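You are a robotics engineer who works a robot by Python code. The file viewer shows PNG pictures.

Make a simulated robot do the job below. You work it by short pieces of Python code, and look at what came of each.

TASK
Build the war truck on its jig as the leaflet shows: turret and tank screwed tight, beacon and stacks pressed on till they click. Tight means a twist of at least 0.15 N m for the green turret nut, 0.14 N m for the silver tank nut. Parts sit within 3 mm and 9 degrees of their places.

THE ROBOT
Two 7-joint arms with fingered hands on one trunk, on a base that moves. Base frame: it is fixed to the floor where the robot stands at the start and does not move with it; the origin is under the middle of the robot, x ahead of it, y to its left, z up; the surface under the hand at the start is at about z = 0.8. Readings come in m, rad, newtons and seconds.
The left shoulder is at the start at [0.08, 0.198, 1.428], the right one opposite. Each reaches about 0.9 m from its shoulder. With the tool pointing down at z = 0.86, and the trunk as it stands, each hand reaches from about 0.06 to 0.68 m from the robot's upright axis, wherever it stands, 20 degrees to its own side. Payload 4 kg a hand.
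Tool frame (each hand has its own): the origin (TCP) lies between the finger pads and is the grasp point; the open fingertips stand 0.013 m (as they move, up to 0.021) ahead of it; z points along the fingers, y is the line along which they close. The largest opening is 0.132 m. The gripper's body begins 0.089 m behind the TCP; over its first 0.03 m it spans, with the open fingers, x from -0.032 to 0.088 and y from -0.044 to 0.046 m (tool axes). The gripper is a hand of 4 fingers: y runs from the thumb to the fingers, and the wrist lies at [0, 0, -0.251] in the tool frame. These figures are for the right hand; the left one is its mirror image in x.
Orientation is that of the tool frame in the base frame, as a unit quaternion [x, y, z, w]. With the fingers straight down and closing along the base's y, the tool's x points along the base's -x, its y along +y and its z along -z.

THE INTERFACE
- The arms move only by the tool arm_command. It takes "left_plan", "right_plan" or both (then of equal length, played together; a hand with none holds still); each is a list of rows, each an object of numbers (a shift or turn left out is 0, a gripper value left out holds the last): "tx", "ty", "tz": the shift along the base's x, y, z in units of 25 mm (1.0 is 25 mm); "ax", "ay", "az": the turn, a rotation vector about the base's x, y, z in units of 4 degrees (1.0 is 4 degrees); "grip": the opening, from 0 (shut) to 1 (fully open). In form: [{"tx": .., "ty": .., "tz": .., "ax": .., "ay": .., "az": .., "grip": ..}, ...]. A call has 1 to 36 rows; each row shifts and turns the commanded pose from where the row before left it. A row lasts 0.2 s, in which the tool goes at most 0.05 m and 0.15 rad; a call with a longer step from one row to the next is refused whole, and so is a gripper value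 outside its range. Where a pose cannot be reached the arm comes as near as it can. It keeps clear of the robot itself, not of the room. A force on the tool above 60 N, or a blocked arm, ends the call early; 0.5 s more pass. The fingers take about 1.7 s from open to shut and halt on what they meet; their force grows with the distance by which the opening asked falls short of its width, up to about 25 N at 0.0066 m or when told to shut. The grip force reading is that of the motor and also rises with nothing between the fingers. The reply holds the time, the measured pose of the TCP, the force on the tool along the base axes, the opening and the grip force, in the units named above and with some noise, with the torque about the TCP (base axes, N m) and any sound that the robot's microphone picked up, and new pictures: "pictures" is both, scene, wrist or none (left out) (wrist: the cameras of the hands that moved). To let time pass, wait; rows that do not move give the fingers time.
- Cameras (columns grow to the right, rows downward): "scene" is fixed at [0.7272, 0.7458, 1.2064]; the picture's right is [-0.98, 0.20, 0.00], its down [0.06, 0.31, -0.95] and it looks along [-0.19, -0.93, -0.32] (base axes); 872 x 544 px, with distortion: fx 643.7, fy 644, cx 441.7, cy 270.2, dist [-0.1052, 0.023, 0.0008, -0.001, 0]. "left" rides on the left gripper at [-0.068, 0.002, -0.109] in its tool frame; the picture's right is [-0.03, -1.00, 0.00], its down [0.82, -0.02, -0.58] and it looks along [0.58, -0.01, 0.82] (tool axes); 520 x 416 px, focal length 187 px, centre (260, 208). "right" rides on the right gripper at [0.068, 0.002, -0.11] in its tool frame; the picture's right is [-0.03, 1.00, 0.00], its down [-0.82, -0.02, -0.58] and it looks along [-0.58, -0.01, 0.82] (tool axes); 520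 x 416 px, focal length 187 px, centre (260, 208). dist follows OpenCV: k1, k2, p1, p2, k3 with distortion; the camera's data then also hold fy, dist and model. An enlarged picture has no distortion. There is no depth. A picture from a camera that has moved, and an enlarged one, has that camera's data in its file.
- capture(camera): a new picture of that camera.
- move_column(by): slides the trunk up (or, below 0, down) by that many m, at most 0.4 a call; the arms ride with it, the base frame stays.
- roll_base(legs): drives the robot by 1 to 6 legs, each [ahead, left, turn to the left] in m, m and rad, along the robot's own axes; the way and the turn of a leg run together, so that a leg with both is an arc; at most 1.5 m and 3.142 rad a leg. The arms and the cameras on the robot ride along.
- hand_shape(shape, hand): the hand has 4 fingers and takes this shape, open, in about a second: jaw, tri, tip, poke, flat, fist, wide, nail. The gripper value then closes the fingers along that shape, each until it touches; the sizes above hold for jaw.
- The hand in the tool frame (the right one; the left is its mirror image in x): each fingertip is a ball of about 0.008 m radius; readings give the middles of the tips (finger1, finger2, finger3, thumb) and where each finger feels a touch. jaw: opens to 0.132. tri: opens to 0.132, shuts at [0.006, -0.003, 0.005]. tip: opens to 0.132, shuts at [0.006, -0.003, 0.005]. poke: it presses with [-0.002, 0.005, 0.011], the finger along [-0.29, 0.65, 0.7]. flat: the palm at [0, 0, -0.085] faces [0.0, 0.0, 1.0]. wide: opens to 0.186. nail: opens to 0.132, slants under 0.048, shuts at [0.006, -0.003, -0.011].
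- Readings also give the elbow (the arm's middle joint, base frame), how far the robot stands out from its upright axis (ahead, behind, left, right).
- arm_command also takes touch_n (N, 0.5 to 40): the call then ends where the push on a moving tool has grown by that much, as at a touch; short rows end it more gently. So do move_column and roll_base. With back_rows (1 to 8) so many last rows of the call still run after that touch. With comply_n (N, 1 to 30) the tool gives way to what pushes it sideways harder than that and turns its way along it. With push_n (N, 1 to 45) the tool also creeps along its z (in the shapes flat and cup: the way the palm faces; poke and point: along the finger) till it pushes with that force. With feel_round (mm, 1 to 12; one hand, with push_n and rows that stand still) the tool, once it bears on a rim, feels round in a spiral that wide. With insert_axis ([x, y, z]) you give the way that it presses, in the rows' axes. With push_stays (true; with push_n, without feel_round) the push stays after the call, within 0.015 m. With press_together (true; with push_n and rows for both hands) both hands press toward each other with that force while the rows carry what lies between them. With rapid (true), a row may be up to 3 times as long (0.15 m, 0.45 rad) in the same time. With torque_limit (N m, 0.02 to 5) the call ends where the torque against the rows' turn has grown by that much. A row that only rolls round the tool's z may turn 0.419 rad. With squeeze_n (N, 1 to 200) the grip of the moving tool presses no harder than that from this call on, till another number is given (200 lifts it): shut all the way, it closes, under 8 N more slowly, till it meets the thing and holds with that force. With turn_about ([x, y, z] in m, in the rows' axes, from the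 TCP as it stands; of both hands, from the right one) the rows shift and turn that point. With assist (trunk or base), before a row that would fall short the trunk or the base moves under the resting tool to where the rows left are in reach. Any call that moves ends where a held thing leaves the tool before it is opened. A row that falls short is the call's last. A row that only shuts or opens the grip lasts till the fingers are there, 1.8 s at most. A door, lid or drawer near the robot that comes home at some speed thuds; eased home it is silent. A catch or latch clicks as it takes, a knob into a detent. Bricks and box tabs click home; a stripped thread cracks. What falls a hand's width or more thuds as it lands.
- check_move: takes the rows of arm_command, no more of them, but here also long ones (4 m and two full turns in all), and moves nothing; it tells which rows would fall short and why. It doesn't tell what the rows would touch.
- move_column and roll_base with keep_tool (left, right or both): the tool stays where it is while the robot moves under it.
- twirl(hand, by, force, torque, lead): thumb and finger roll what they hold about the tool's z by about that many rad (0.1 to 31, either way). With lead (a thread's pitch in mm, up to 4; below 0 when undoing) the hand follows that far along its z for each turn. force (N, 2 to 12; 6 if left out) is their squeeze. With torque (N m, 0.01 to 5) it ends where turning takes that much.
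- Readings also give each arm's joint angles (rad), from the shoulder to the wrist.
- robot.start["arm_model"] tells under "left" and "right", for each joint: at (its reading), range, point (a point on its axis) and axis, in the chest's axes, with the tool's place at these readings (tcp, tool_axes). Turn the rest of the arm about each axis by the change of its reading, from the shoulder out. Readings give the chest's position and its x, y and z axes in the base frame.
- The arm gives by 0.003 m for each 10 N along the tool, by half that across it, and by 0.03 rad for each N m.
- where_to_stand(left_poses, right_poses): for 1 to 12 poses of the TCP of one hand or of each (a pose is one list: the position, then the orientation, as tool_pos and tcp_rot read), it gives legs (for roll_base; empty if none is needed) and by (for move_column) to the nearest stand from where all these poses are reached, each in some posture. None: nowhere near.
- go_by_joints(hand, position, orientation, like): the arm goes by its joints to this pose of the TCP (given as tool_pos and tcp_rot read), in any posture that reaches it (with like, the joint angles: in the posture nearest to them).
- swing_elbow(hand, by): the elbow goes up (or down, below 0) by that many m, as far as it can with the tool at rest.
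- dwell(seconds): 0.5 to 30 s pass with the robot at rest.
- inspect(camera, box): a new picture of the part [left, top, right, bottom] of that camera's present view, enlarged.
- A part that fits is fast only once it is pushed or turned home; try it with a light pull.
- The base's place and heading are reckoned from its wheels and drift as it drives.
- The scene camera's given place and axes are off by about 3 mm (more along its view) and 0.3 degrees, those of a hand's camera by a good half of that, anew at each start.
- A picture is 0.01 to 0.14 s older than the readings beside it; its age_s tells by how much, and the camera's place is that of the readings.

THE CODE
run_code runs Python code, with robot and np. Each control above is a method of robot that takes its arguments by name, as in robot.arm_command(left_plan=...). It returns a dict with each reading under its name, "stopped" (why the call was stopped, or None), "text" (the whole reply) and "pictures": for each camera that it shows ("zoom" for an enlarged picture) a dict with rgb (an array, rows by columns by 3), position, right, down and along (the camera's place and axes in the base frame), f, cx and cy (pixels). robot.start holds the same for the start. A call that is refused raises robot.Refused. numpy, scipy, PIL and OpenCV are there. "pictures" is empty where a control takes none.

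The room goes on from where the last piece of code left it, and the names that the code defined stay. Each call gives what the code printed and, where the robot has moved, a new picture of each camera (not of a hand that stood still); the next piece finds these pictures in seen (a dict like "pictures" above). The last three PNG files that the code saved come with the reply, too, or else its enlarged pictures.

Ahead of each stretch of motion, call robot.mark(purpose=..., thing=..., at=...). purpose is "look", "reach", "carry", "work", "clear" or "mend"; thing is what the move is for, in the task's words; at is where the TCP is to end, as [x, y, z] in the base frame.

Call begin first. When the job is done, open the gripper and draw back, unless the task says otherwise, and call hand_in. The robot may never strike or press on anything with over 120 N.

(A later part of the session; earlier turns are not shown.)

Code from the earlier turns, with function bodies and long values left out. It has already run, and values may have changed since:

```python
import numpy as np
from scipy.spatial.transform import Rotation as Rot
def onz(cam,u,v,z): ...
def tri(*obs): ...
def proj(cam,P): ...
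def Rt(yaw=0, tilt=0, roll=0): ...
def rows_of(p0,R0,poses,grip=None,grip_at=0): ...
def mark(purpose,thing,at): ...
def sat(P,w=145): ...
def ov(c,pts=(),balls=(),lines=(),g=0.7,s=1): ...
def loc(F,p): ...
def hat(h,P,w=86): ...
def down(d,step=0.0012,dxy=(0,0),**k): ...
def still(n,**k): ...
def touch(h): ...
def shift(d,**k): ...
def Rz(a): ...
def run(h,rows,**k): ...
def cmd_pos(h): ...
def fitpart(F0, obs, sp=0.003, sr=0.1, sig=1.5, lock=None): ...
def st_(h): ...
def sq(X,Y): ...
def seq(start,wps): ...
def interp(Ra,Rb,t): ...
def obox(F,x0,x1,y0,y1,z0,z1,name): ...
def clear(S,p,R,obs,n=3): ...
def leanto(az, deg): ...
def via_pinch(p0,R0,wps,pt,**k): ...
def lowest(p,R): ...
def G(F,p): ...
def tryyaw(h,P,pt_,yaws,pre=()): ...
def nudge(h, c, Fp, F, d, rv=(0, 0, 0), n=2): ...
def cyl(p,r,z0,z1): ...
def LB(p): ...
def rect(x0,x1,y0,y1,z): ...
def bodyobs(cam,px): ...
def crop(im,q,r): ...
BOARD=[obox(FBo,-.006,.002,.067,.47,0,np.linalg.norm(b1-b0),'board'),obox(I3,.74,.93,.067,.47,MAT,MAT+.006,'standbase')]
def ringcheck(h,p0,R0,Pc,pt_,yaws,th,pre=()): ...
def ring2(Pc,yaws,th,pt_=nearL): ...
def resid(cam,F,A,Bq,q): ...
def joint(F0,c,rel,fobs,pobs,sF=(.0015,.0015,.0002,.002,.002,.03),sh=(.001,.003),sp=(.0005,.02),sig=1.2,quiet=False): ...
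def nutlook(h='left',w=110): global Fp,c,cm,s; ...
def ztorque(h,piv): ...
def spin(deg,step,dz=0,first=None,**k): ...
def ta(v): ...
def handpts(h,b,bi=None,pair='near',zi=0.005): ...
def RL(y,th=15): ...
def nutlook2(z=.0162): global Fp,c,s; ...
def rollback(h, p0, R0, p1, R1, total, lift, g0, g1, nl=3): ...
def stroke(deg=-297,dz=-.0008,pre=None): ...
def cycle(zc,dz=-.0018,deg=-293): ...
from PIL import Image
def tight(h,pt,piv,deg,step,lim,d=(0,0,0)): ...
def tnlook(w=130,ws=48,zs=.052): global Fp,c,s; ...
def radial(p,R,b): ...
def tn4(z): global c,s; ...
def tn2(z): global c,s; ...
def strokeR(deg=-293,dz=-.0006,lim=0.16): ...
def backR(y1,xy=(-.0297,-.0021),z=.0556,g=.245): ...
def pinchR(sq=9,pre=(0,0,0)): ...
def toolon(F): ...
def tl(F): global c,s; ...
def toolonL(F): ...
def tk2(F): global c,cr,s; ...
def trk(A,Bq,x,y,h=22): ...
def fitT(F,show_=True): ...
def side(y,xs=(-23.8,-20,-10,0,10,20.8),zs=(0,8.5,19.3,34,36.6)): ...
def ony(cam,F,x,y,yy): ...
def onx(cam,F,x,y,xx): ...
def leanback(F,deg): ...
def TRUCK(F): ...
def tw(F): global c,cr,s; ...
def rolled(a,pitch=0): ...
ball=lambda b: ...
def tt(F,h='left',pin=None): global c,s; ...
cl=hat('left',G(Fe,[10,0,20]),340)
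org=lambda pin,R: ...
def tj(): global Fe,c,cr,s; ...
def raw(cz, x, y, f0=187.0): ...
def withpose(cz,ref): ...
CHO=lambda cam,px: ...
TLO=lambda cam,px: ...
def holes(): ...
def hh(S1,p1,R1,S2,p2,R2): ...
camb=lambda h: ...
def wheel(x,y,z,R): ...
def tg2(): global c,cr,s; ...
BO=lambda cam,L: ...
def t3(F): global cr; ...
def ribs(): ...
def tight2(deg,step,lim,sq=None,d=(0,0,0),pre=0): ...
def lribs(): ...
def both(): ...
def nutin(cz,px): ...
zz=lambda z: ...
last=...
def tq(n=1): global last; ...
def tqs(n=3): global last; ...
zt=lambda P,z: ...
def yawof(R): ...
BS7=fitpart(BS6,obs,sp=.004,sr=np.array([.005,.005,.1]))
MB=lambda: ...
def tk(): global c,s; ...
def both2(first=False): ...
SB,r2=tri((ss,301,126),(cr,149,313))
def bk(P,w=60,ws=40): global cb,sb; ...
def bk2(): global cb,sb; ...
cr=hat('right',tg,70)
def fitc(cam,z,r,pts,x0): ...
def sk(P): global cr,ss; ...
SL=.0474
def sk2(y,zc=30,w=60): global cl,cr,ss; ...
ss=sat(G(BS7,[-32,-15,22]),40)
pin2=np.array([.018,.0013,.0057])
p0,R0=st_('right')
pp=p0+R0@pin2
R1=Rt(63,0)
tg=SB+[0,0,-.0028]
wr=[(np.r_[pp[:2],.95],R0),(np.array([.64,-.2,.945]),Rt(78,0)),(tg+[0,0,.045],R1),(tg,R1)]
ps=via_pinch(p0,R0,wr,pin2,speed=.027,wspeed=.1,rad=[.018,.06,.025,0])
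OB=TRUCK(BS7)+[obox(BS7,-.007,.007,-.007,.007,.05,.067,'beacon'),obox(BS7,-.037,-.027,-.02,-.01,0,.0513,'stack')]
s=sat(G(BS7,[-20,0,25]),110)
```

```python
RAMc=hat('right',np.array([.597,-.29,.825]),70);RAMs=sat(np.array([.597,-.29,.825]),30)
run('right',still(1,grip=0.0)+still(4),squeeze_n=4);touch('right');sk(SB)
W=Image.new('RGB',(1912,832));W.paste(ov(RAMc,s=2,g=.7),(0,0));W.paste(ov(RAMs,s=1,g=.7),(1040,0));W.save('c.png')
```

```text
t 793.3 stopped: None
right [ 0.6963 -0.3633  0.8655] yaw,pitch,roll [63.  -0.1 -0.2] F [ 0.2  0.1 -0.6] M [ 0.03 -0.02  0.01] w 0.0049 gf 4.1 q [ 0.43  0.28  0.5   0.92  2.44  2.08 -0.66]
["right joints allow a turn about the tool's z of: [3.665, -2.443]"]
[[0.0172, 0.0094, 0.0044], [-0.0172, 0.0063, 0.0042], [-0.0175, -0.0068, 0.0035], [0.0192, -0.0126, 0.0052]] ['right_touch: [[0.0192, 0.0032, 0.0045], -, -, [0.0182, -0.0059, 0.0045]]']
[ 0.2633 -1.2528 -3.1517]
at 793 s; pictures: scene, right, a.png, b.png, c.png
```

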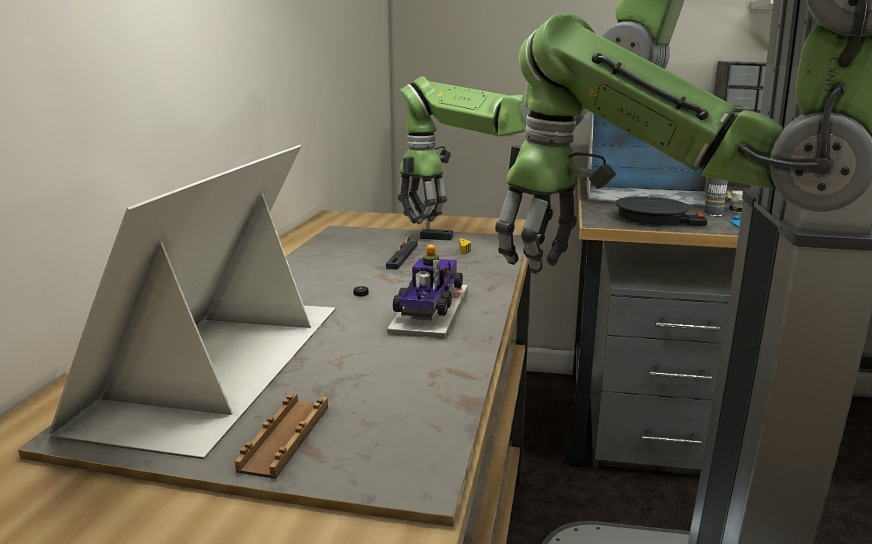

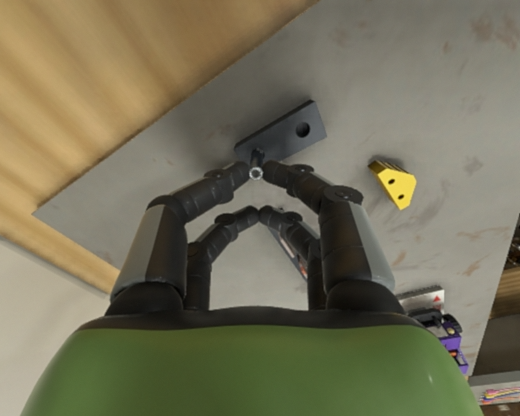

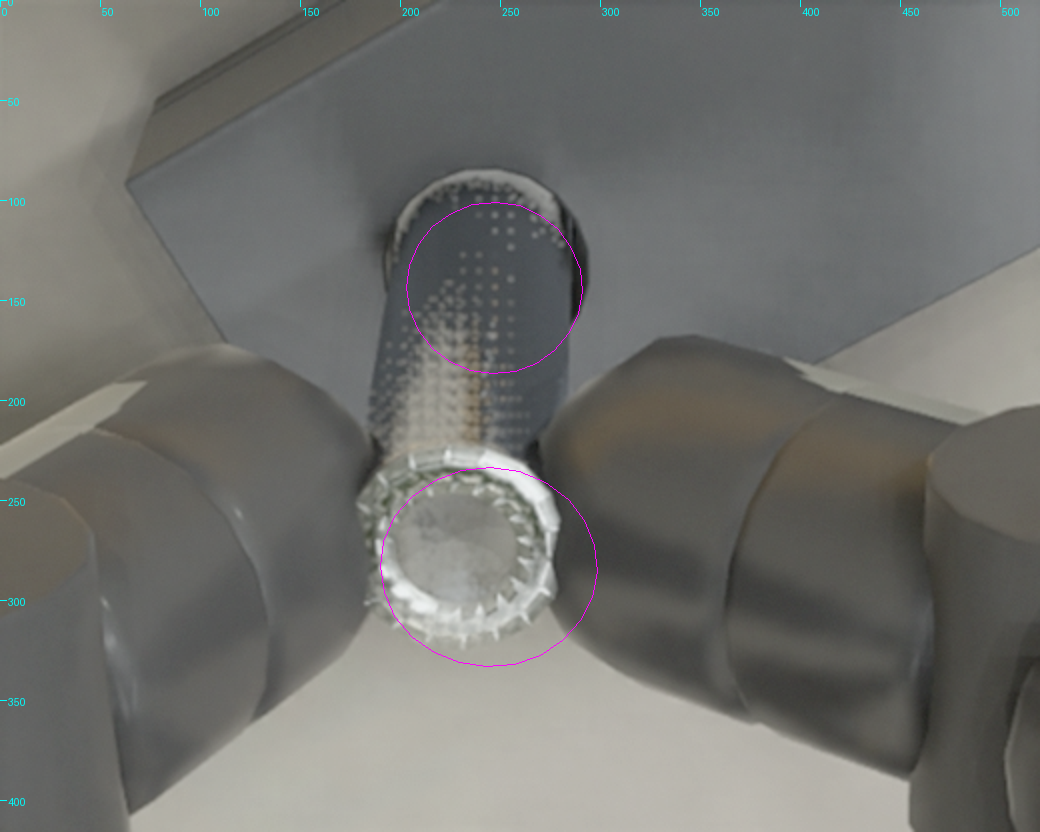

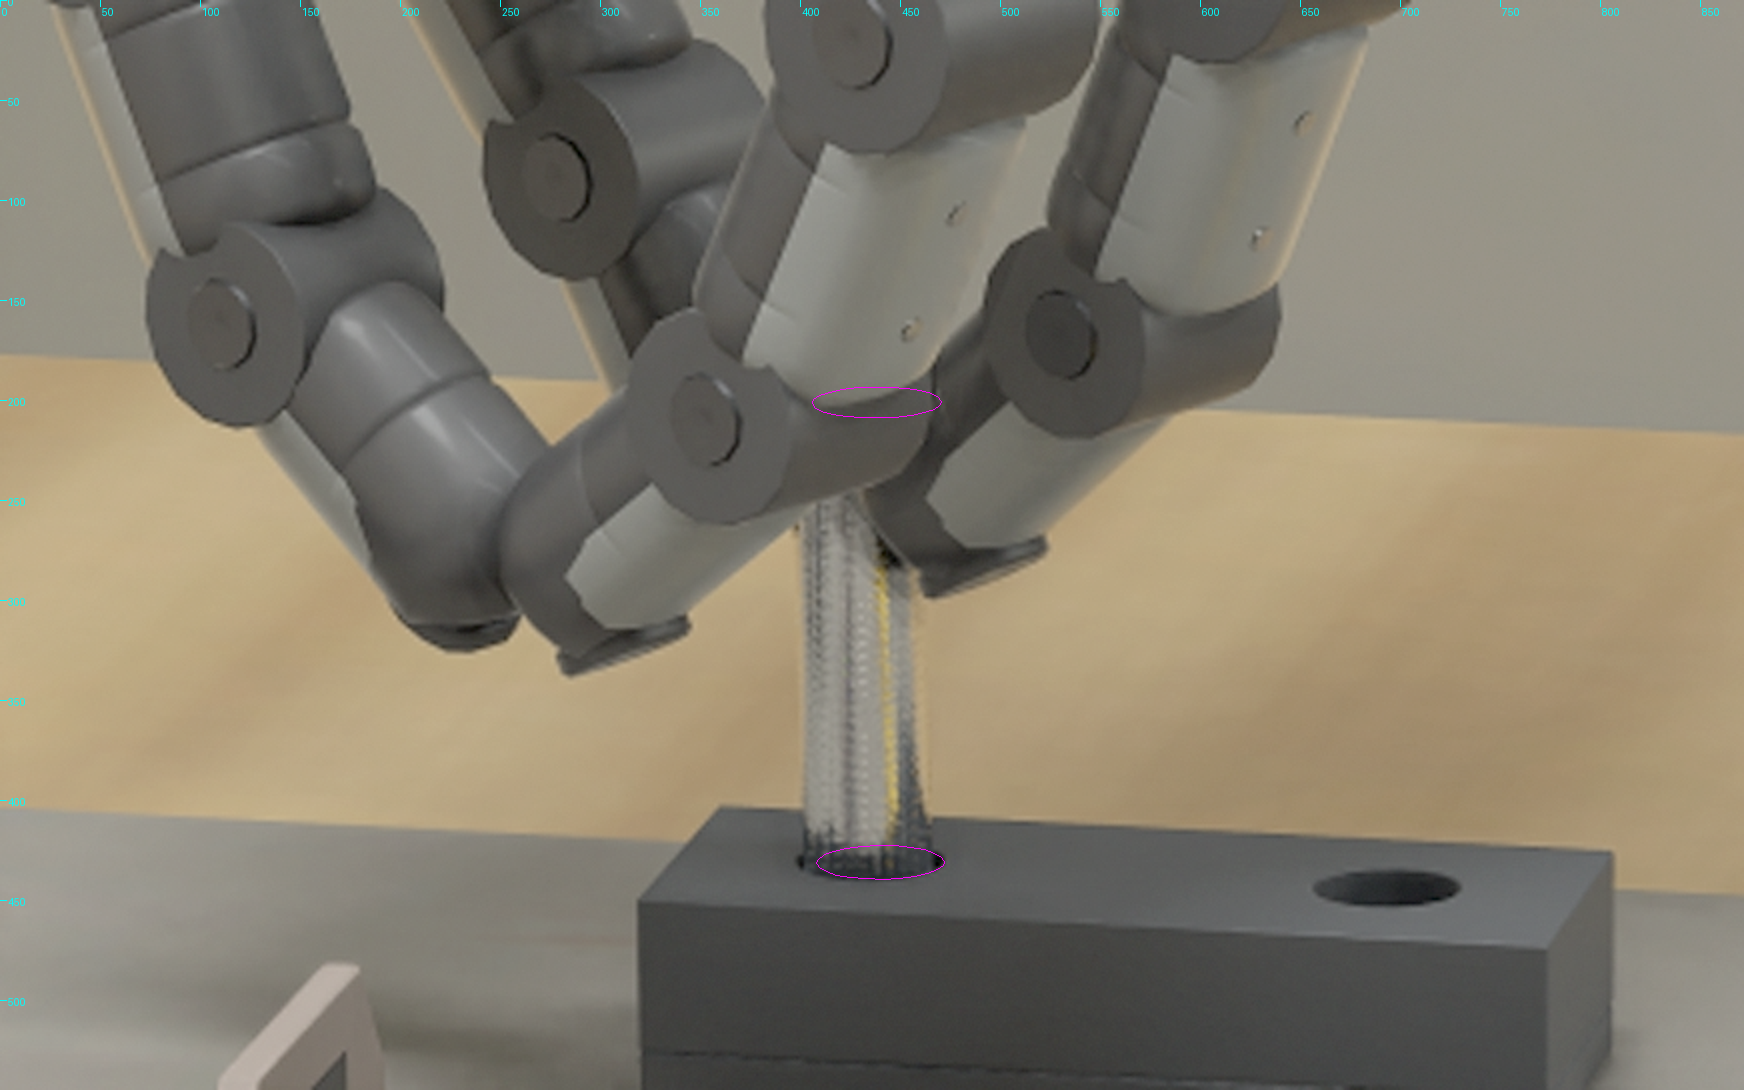

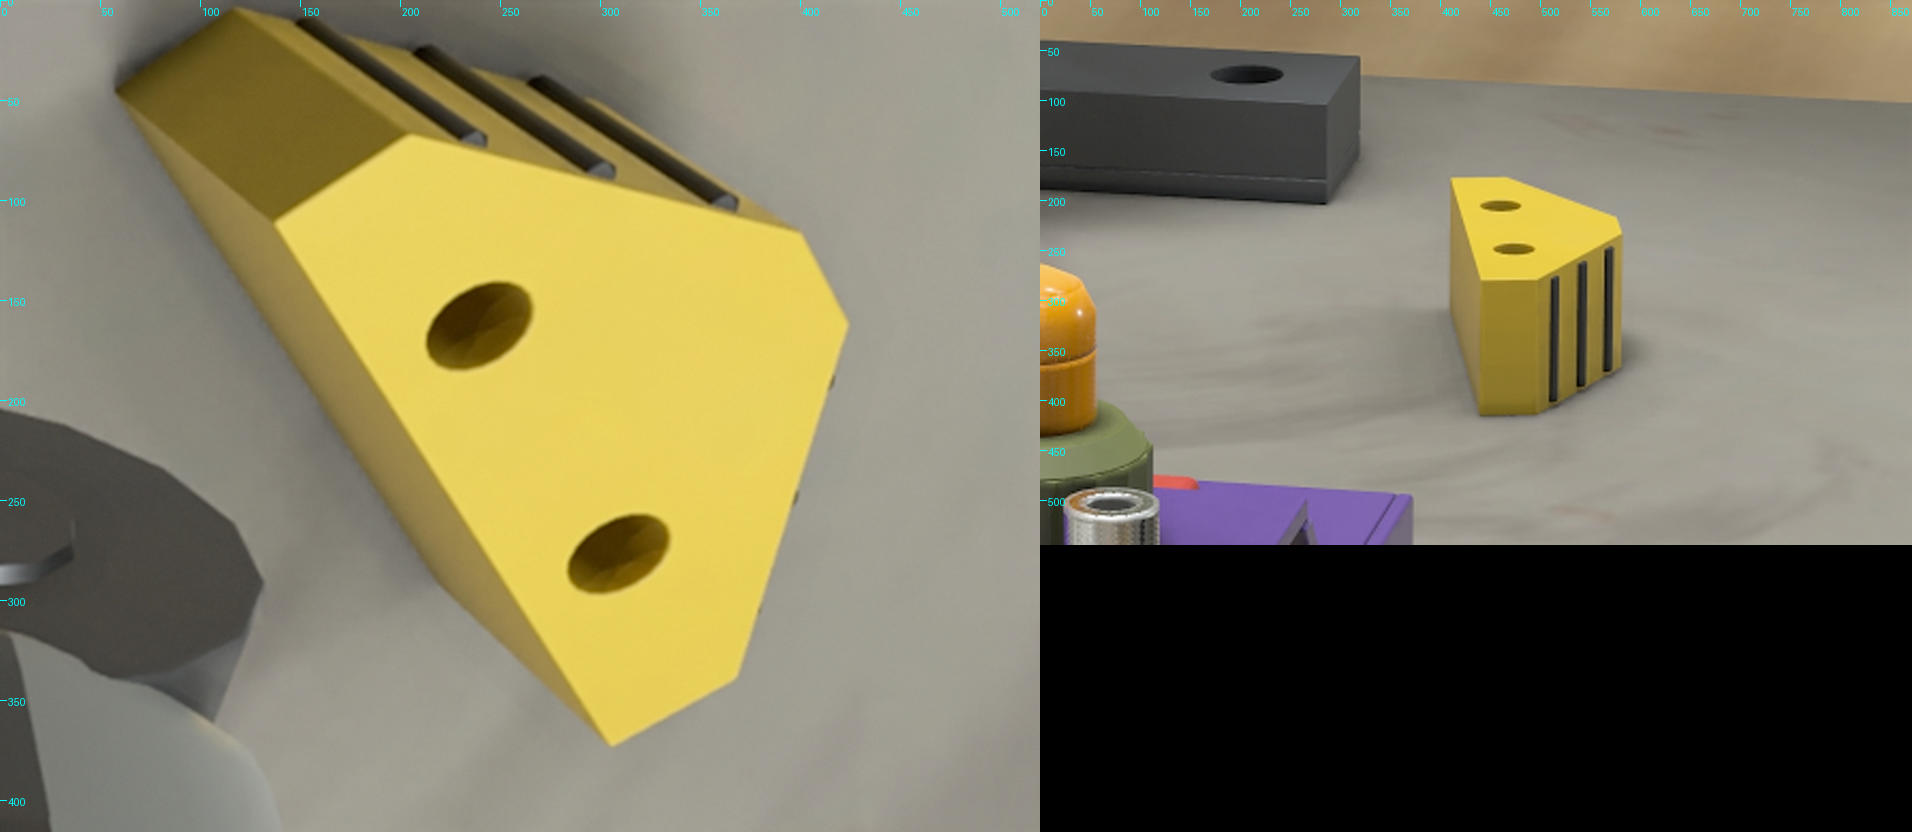

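```python
top=onz(cr,229,273,SB[2]);hole=onz(cr,241,132,.8278);ax=(hole-top)/np.linalg.norm(hole-top);print(ax)
STt=cr['tR'].T@(top-cr['tp']);SBt=cr['tR'].T@(top+ax*SL-cr['tp']);print(STt*1000,SBt*1000)
p0,R0=st_('right');pp=p0+R0@SBt
fix=Rot.from_rotvec(np.cross(ax,[0,0,-1])).as_matrix();R1=Rz(59-63)@fix@R0
PG=G(BS7,[-34,15,42])
wr=[(pp+[0,0,.06],R0),(np.array([.645,-.15,.92]),R1),(np.array([.622,.02,.925]),R1),(np.r_[PG[:2],.92]+[.002,.002,0],R1),(PG,R1)]
pre=[(p0+[0,0,z],R0) for z in (.0015,.004,.008,.013)]
ps=pre+via_pinch(*pre[-1],wr,SBt,speed=.024,wspeed=.1,rad=[.02,.06,.04,.016,0])
hp=handpts('right',.011,.006)+[(SBt-[0,0,z],.005) for z in np.linspace(.004,.045,10)]
print(len(ps),sorted(clear(hp,p,R,OB,1)[0] for p,R in ps)[:3],min(clear(hp+camb('right'),p,R,BOARD,1)[0] for p,R in ps))
mark('carry','stack',ps[-1][0])
run('right',rows_of(p0,R0,ps)+still(2));touch('right');sk2(15,36)
```

```text
[-0.0214  0.0009 -0.9998]
[18.1764 -0.5359  1.8502] [18.5085  0.5301 49.2371]
28 [(np.float64(7.4), 'tank', [19.0, 1.0, 45.0]), (np.float64(12.4), 'tank', [19.0, 1.0, 45.0]), (np.float64(14.9), 'beacon', [19.0, 1.0, 45.0])] (np.float64(104.0), 'board', [-27.0, -41.0, -94.0])
t 800.3 stopped: None
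right [0.6138 0.0867 0.946 ] yaw,pitch,roll [59.1 -1.2 -0.3] F [ 0.4 -0.2  0. ] M [ 0.01 -0.01 -0.01] w 0.0048 gf 4.3 q [-0.59  0.06  0.64  1.3   2.03  2.64  0.03]
["right joints allow a turn about the tool's z of: [3.142, -3.491]"]
[[0.0179, 0.0099, 0.0061], [-0.0172, 0.0063, 0.0042], [-0.0175, -0.0068, 0.0035], [0.0192, -0.0126, 0.0052]] ['right_touch: [[0.0191, 0.0047, 0.0062], -, -, [0.0173, -0.0065, 0.0052]]']
stack bottom in body [-33.7  17.7  42.8]
at 800 s; pictures: scene, right, a.png, b.png, c.png
```

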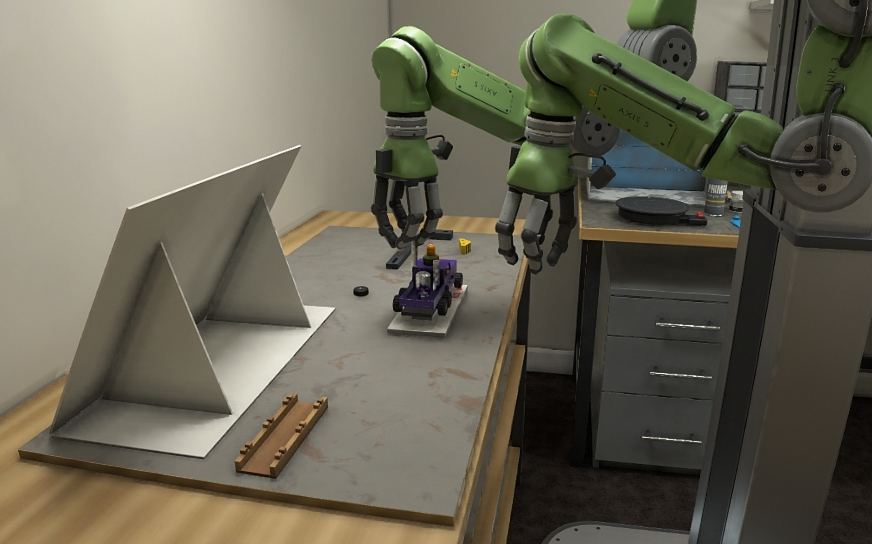

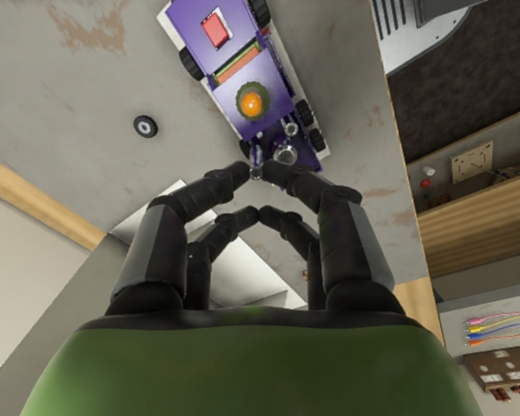

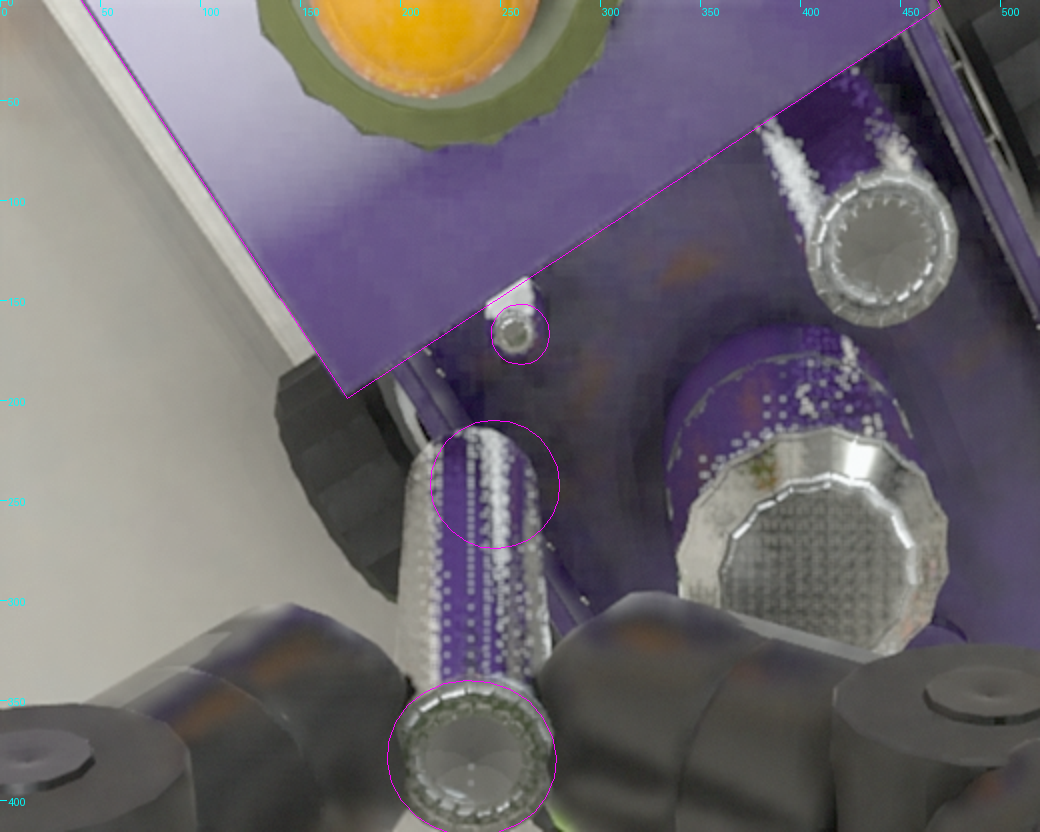

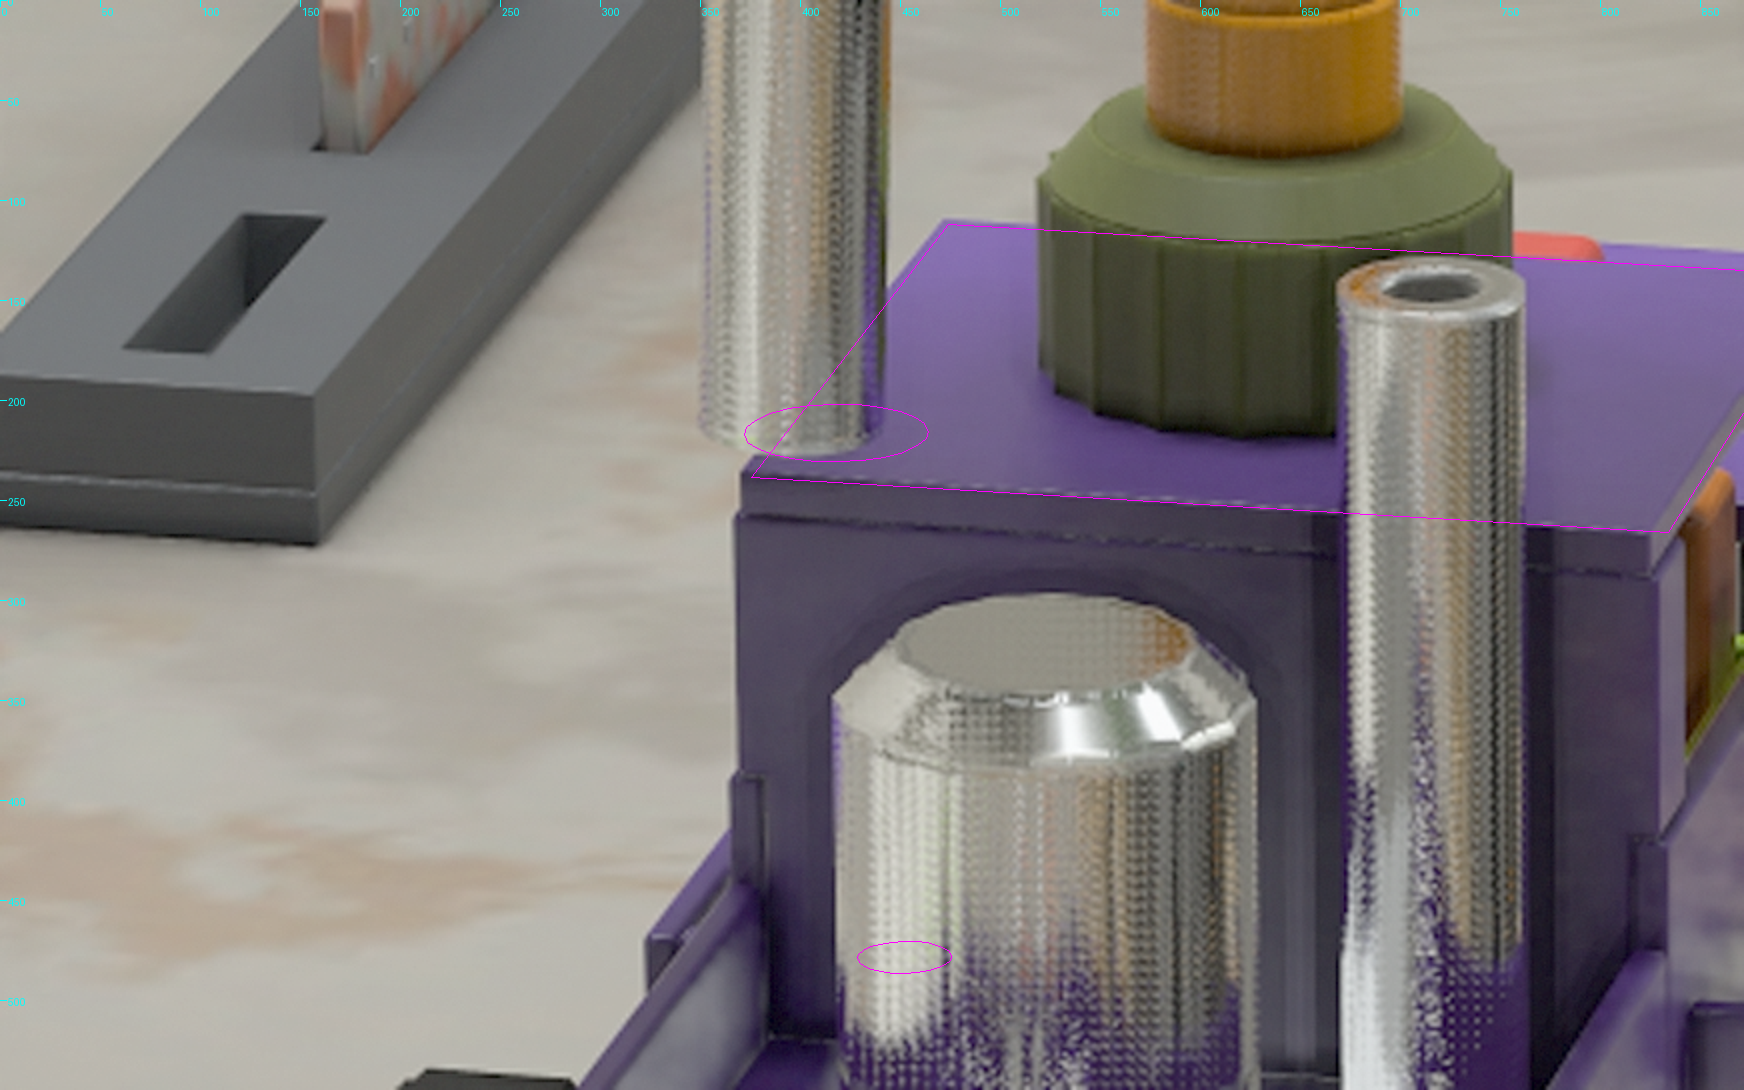

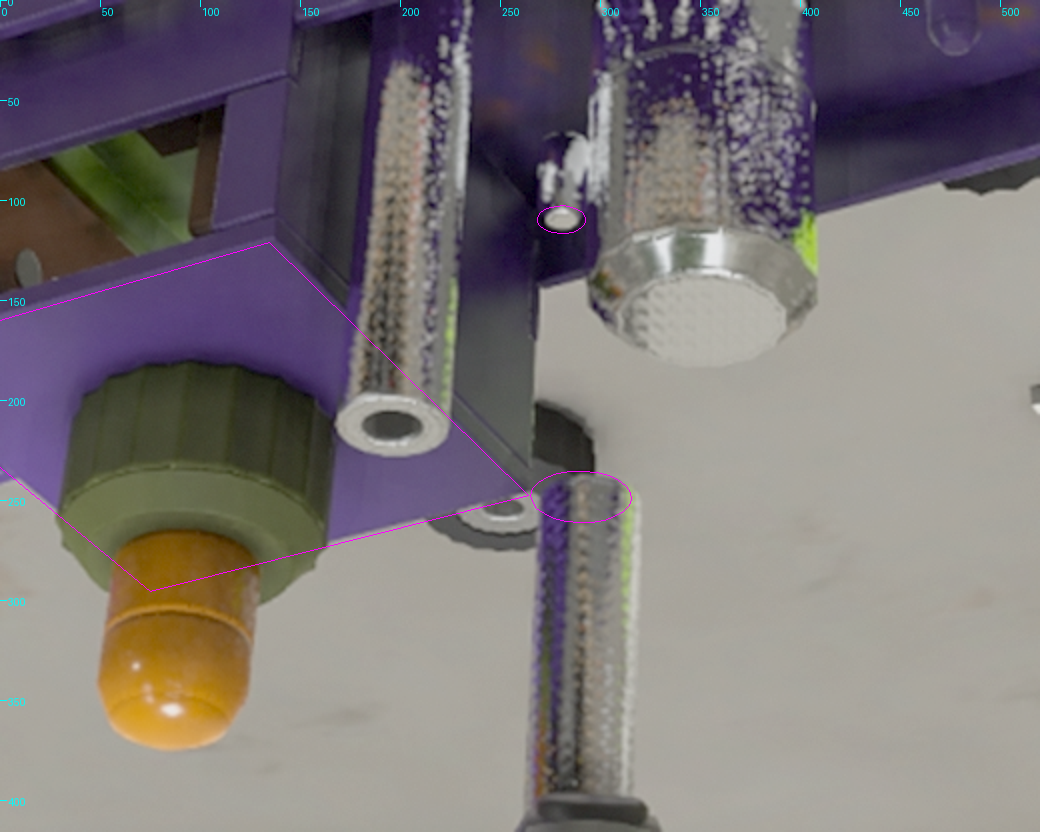

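```python
Sb,r=tri((cr,236,245),(cl,295,249));Pg,r2=tri((cr,257,166),(cl,281,108.5));print(Sb,r,Pg,r2,(Sb-Pg)*1000,tri((cr,236,245),(cl,295,249),(ss,396,213)))
St=onz(cr,237,378,Sb[2]+SL);Sb_=onz(cr,236,245,Sb[2]);ax=(Sb_-St)/np.linalg.norm(Sb_-St);print(ax)
SBt=cr['tR'].T@(Sb_-cr['tp']);STt=cr['tR'].T@(St-cr['tp'])
p0,R0=st_('right');pp=p0+R0@SBt;R1=Rot.from_rotvec(np.cross(ax,[0,0,-1])*.8).as_matrix()@R0
d=Pg+[0,0,.0035]-Sb
ps=via_pinch(p0,R0,[(pp+d*[1,1,.4],R1),(pp+d,R1)],SBt,n=7,rad=.004)
print(sorted(clear(handpts('right',.011,.006),p,R,OB,1)[0] for p,R in ps)[:2],clear(handpts('right',.011,.006),ps[-1][0]-[0,0,.0135],R1,OB,4))
mark('carry','stack',ps[-1][0])
run('right',rows_of(p0,R0,ps)+still(2));sk2(15,18,40)
```

```text
[0.6065 0.0703 0.8954] [0.0001, 0.0001] [0.6022 0.0684 0.866 ] [0.0001, 0.0001] [ 4.3149  1.8732 29.4636] (array([0.6066, 0.0702, 0.896 ]), [0.0004, 0.0005, 0.0007])
[ 0.036  -0.0127 -0.9993]
[(np.float64(5.6), 'stack', [21.0, 17.0, 11.0]), (np.float64(6.5), 'stack', [21.0, 17.0, 11.0])] [(np.float64(-0.8), 'stack', [18.0, 20.0, -0.0]), (np.float64(0.9), 'tank', [15.0, 12.0, 13.0]), (np.float64(1.1), 'roof', [21.0, -12.0, 13.0]), (np.float64(3.4), 'cab rear', [21.0, -12.0, 13.0])]
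t 802.2 stopped: None
right [0.6066 0.0836 0.919 ] yaw,pitch,roll [59.1  0.6  0.1] F [ 0.9  0.8 -0.7] M [-0.   -0.02 -0.02] w 0.0048 gf 3.7 q [-0.58  0.08  0.55  1.32  2.12  2.56  0.09]
["right joints allow a turn about the tool's z of: [2.967, -3.316]"]
stack bottom in body [-31.6  11.4  15.3]
at 802 s; pictures: scene, right, a.png, b.png, c.png
```

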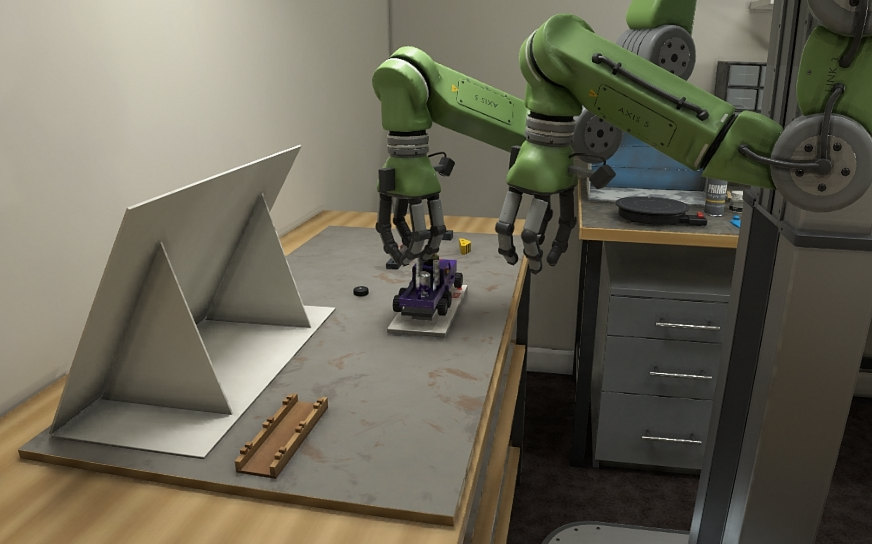

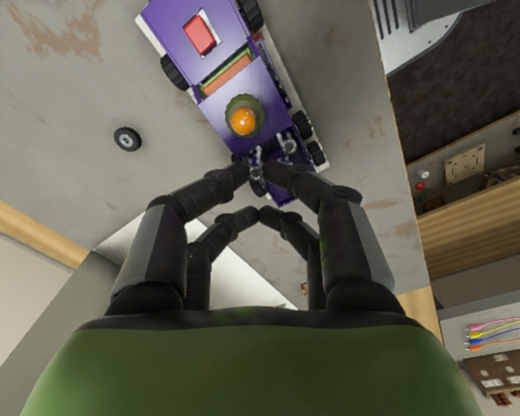

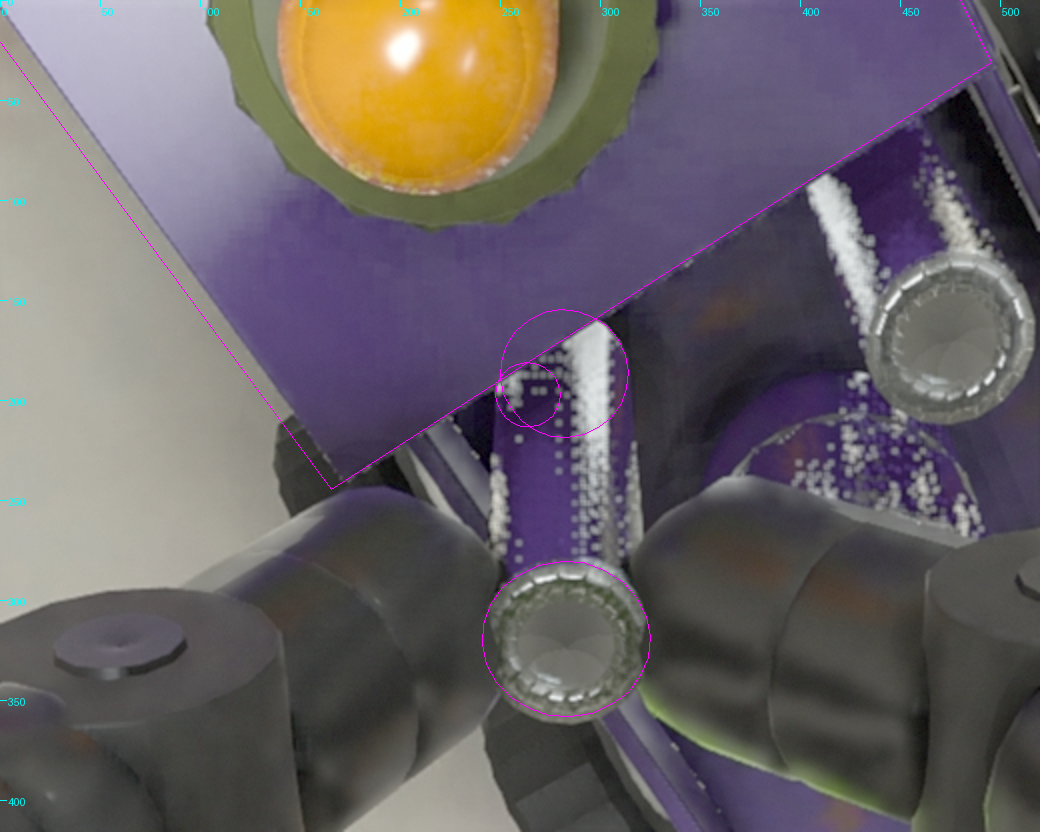

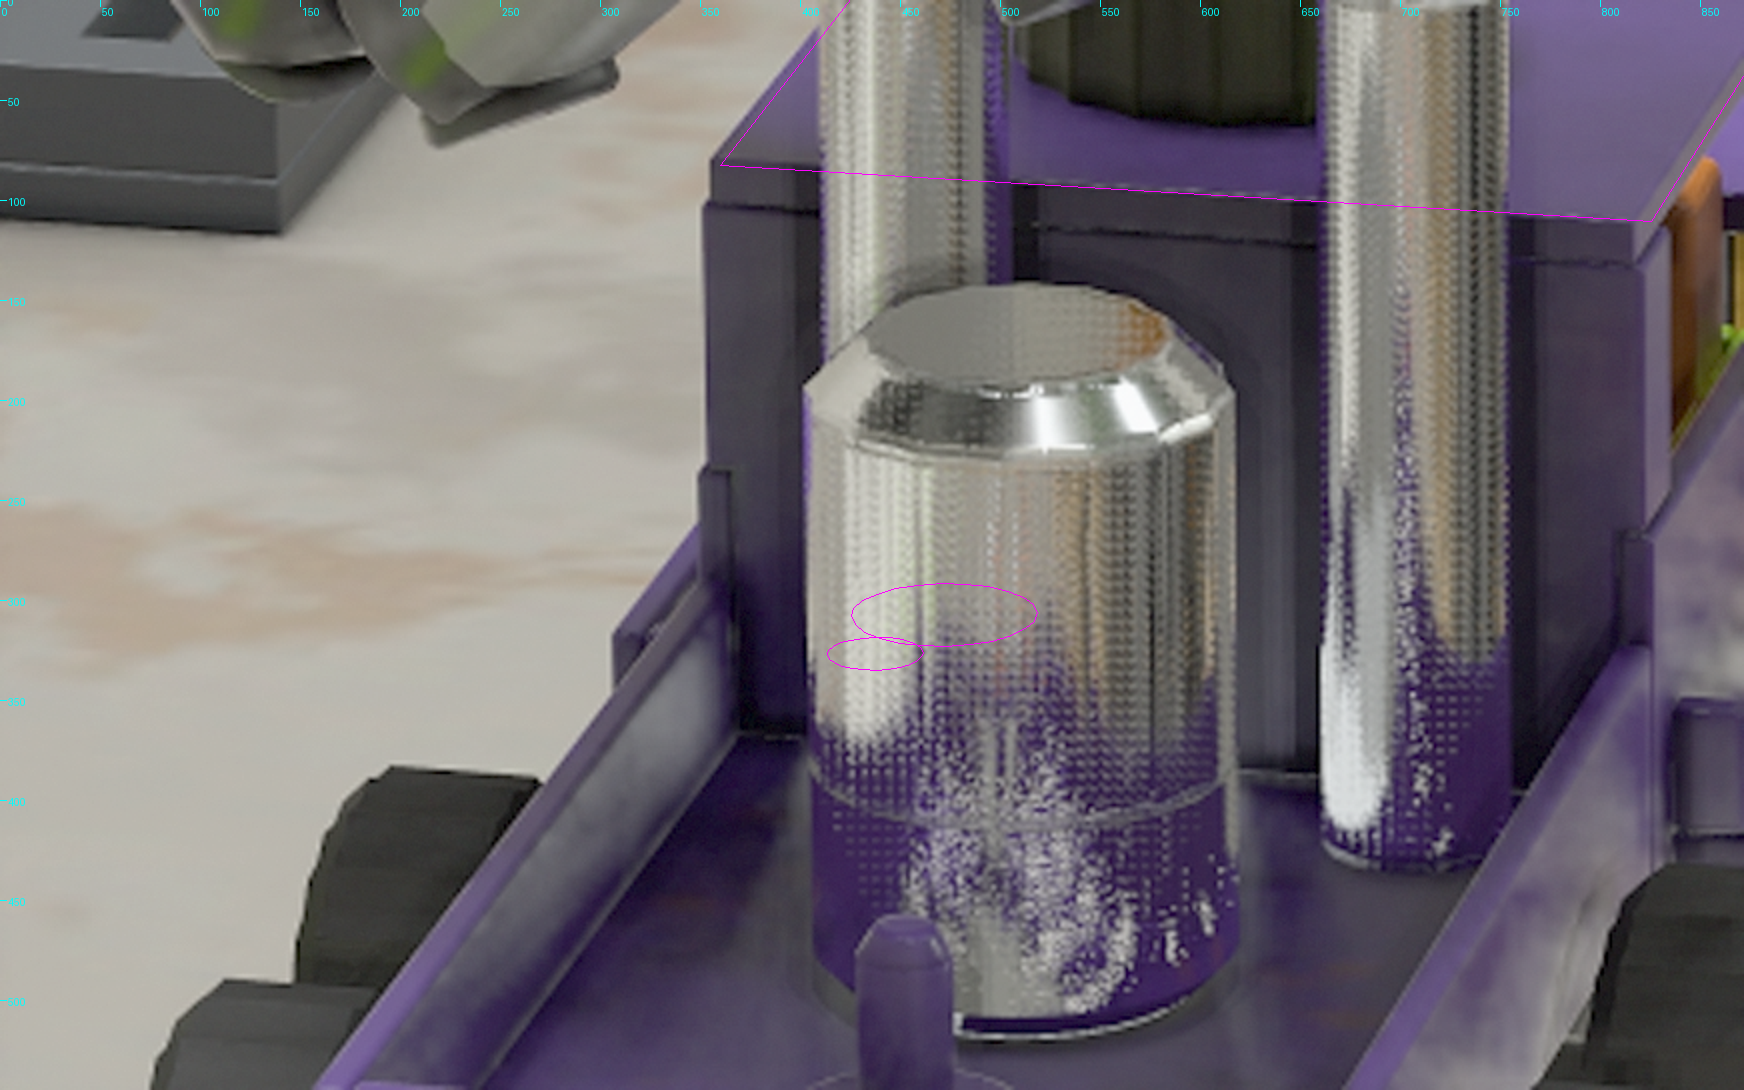

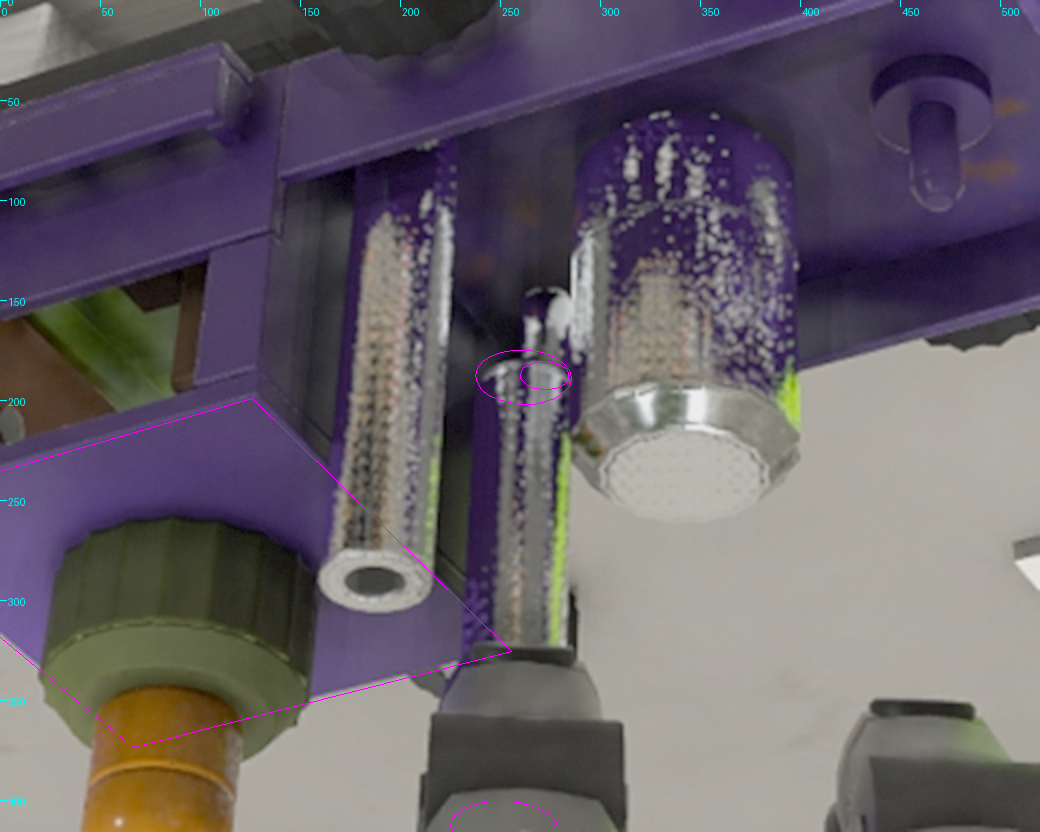

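```python
pg1=proj(ss,G(BS7,[-32,-15,3.9]));pg2=proj(ss,G(BS7,[-32,15,13]));px2=pg2+[708.5-pg1[0],0];print(pg1,pg2,px2)
Sb,r=tri((ss,459,302),(cl,263,192));Pg,r2=tri((ss,px2[0],px2[1]-2),(cl,272.5,186.5));print(r,r2,(Sb-Pg)*1000)
Fr=fitpart(BS7,[(cr,(-23.8,24.9,36.6),None,(172,241)),(cr,(-23.8,24.9,36.6),(20.8,24.9,36.6),(10,20)),(cr,(-23.8,24.9,36.6),(-23.8,-24.9,36.6),(480,42))],sp=np.array([.004,.004,.0005]),sr=np.array([.001,.001,.01]))
print((loc(Fr,cr['tp']+cr['tR']@SBt)*1000).round(1),(loc(Fr,onz(cr,476,168,G(Fr,[0,0,51.3])[2]))*1000).round(1))
print((cmd_pos('right')-cr['tp'])*1000)
```

```text
[718.9135 426.9918] [437.7138 326.837 ] [427.3003 326.837 ]
[0.0003, 0.0003] [0.0005, 0.0005] [-3.2385 -0.3907  2.8495]
fit res [ 0.1 -0.2  0.2 -0.1]
[-31.5  12.4  15.3] [-32.  -14.6  51.4]
[1.682  0.1918 0.2786]
at 802 s; pictures: scene
```

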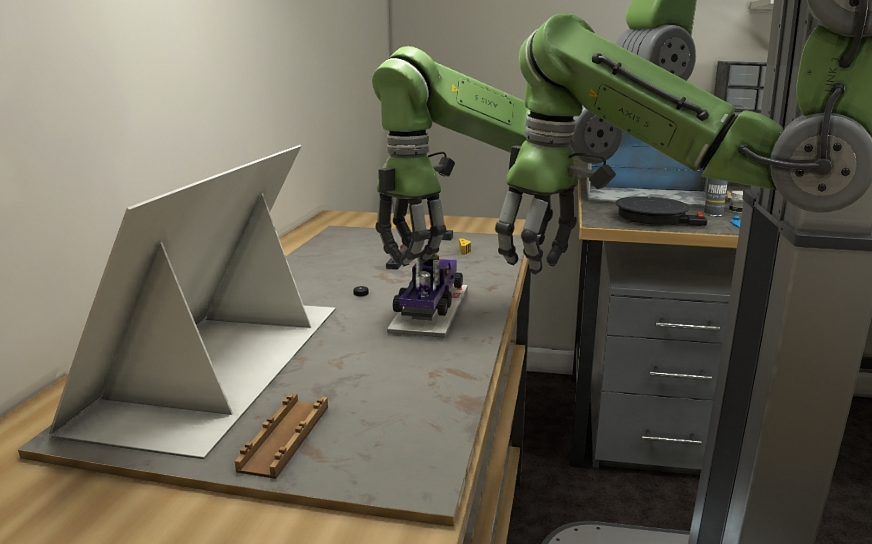

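```python
run('right',[shift([.0015,.0002,-.0002]),shift([.0014,.0002,-.0002])]+still(2));sk2(15,18,40)
```

```text
t 803.1 stopped: None
right [0.6115 0.0842 0.922 ] yaw,pitch,roll [59.1  0.6  0.1] F [-0.1 -1.  -0.3] M [-0.01 -0.01  0.  ] w 0.0048 gf 3.4 q [-0.57  0.09  0.55  1.31  2.12  2.55  0.09]
["right joints allow a turn about the tool's z of: [2.967, -3.316]"]
stack bottom in body [-31.9  16.2  17.8]
at 803 s; pictures: scene, right, a.png, b.png, c.png
```

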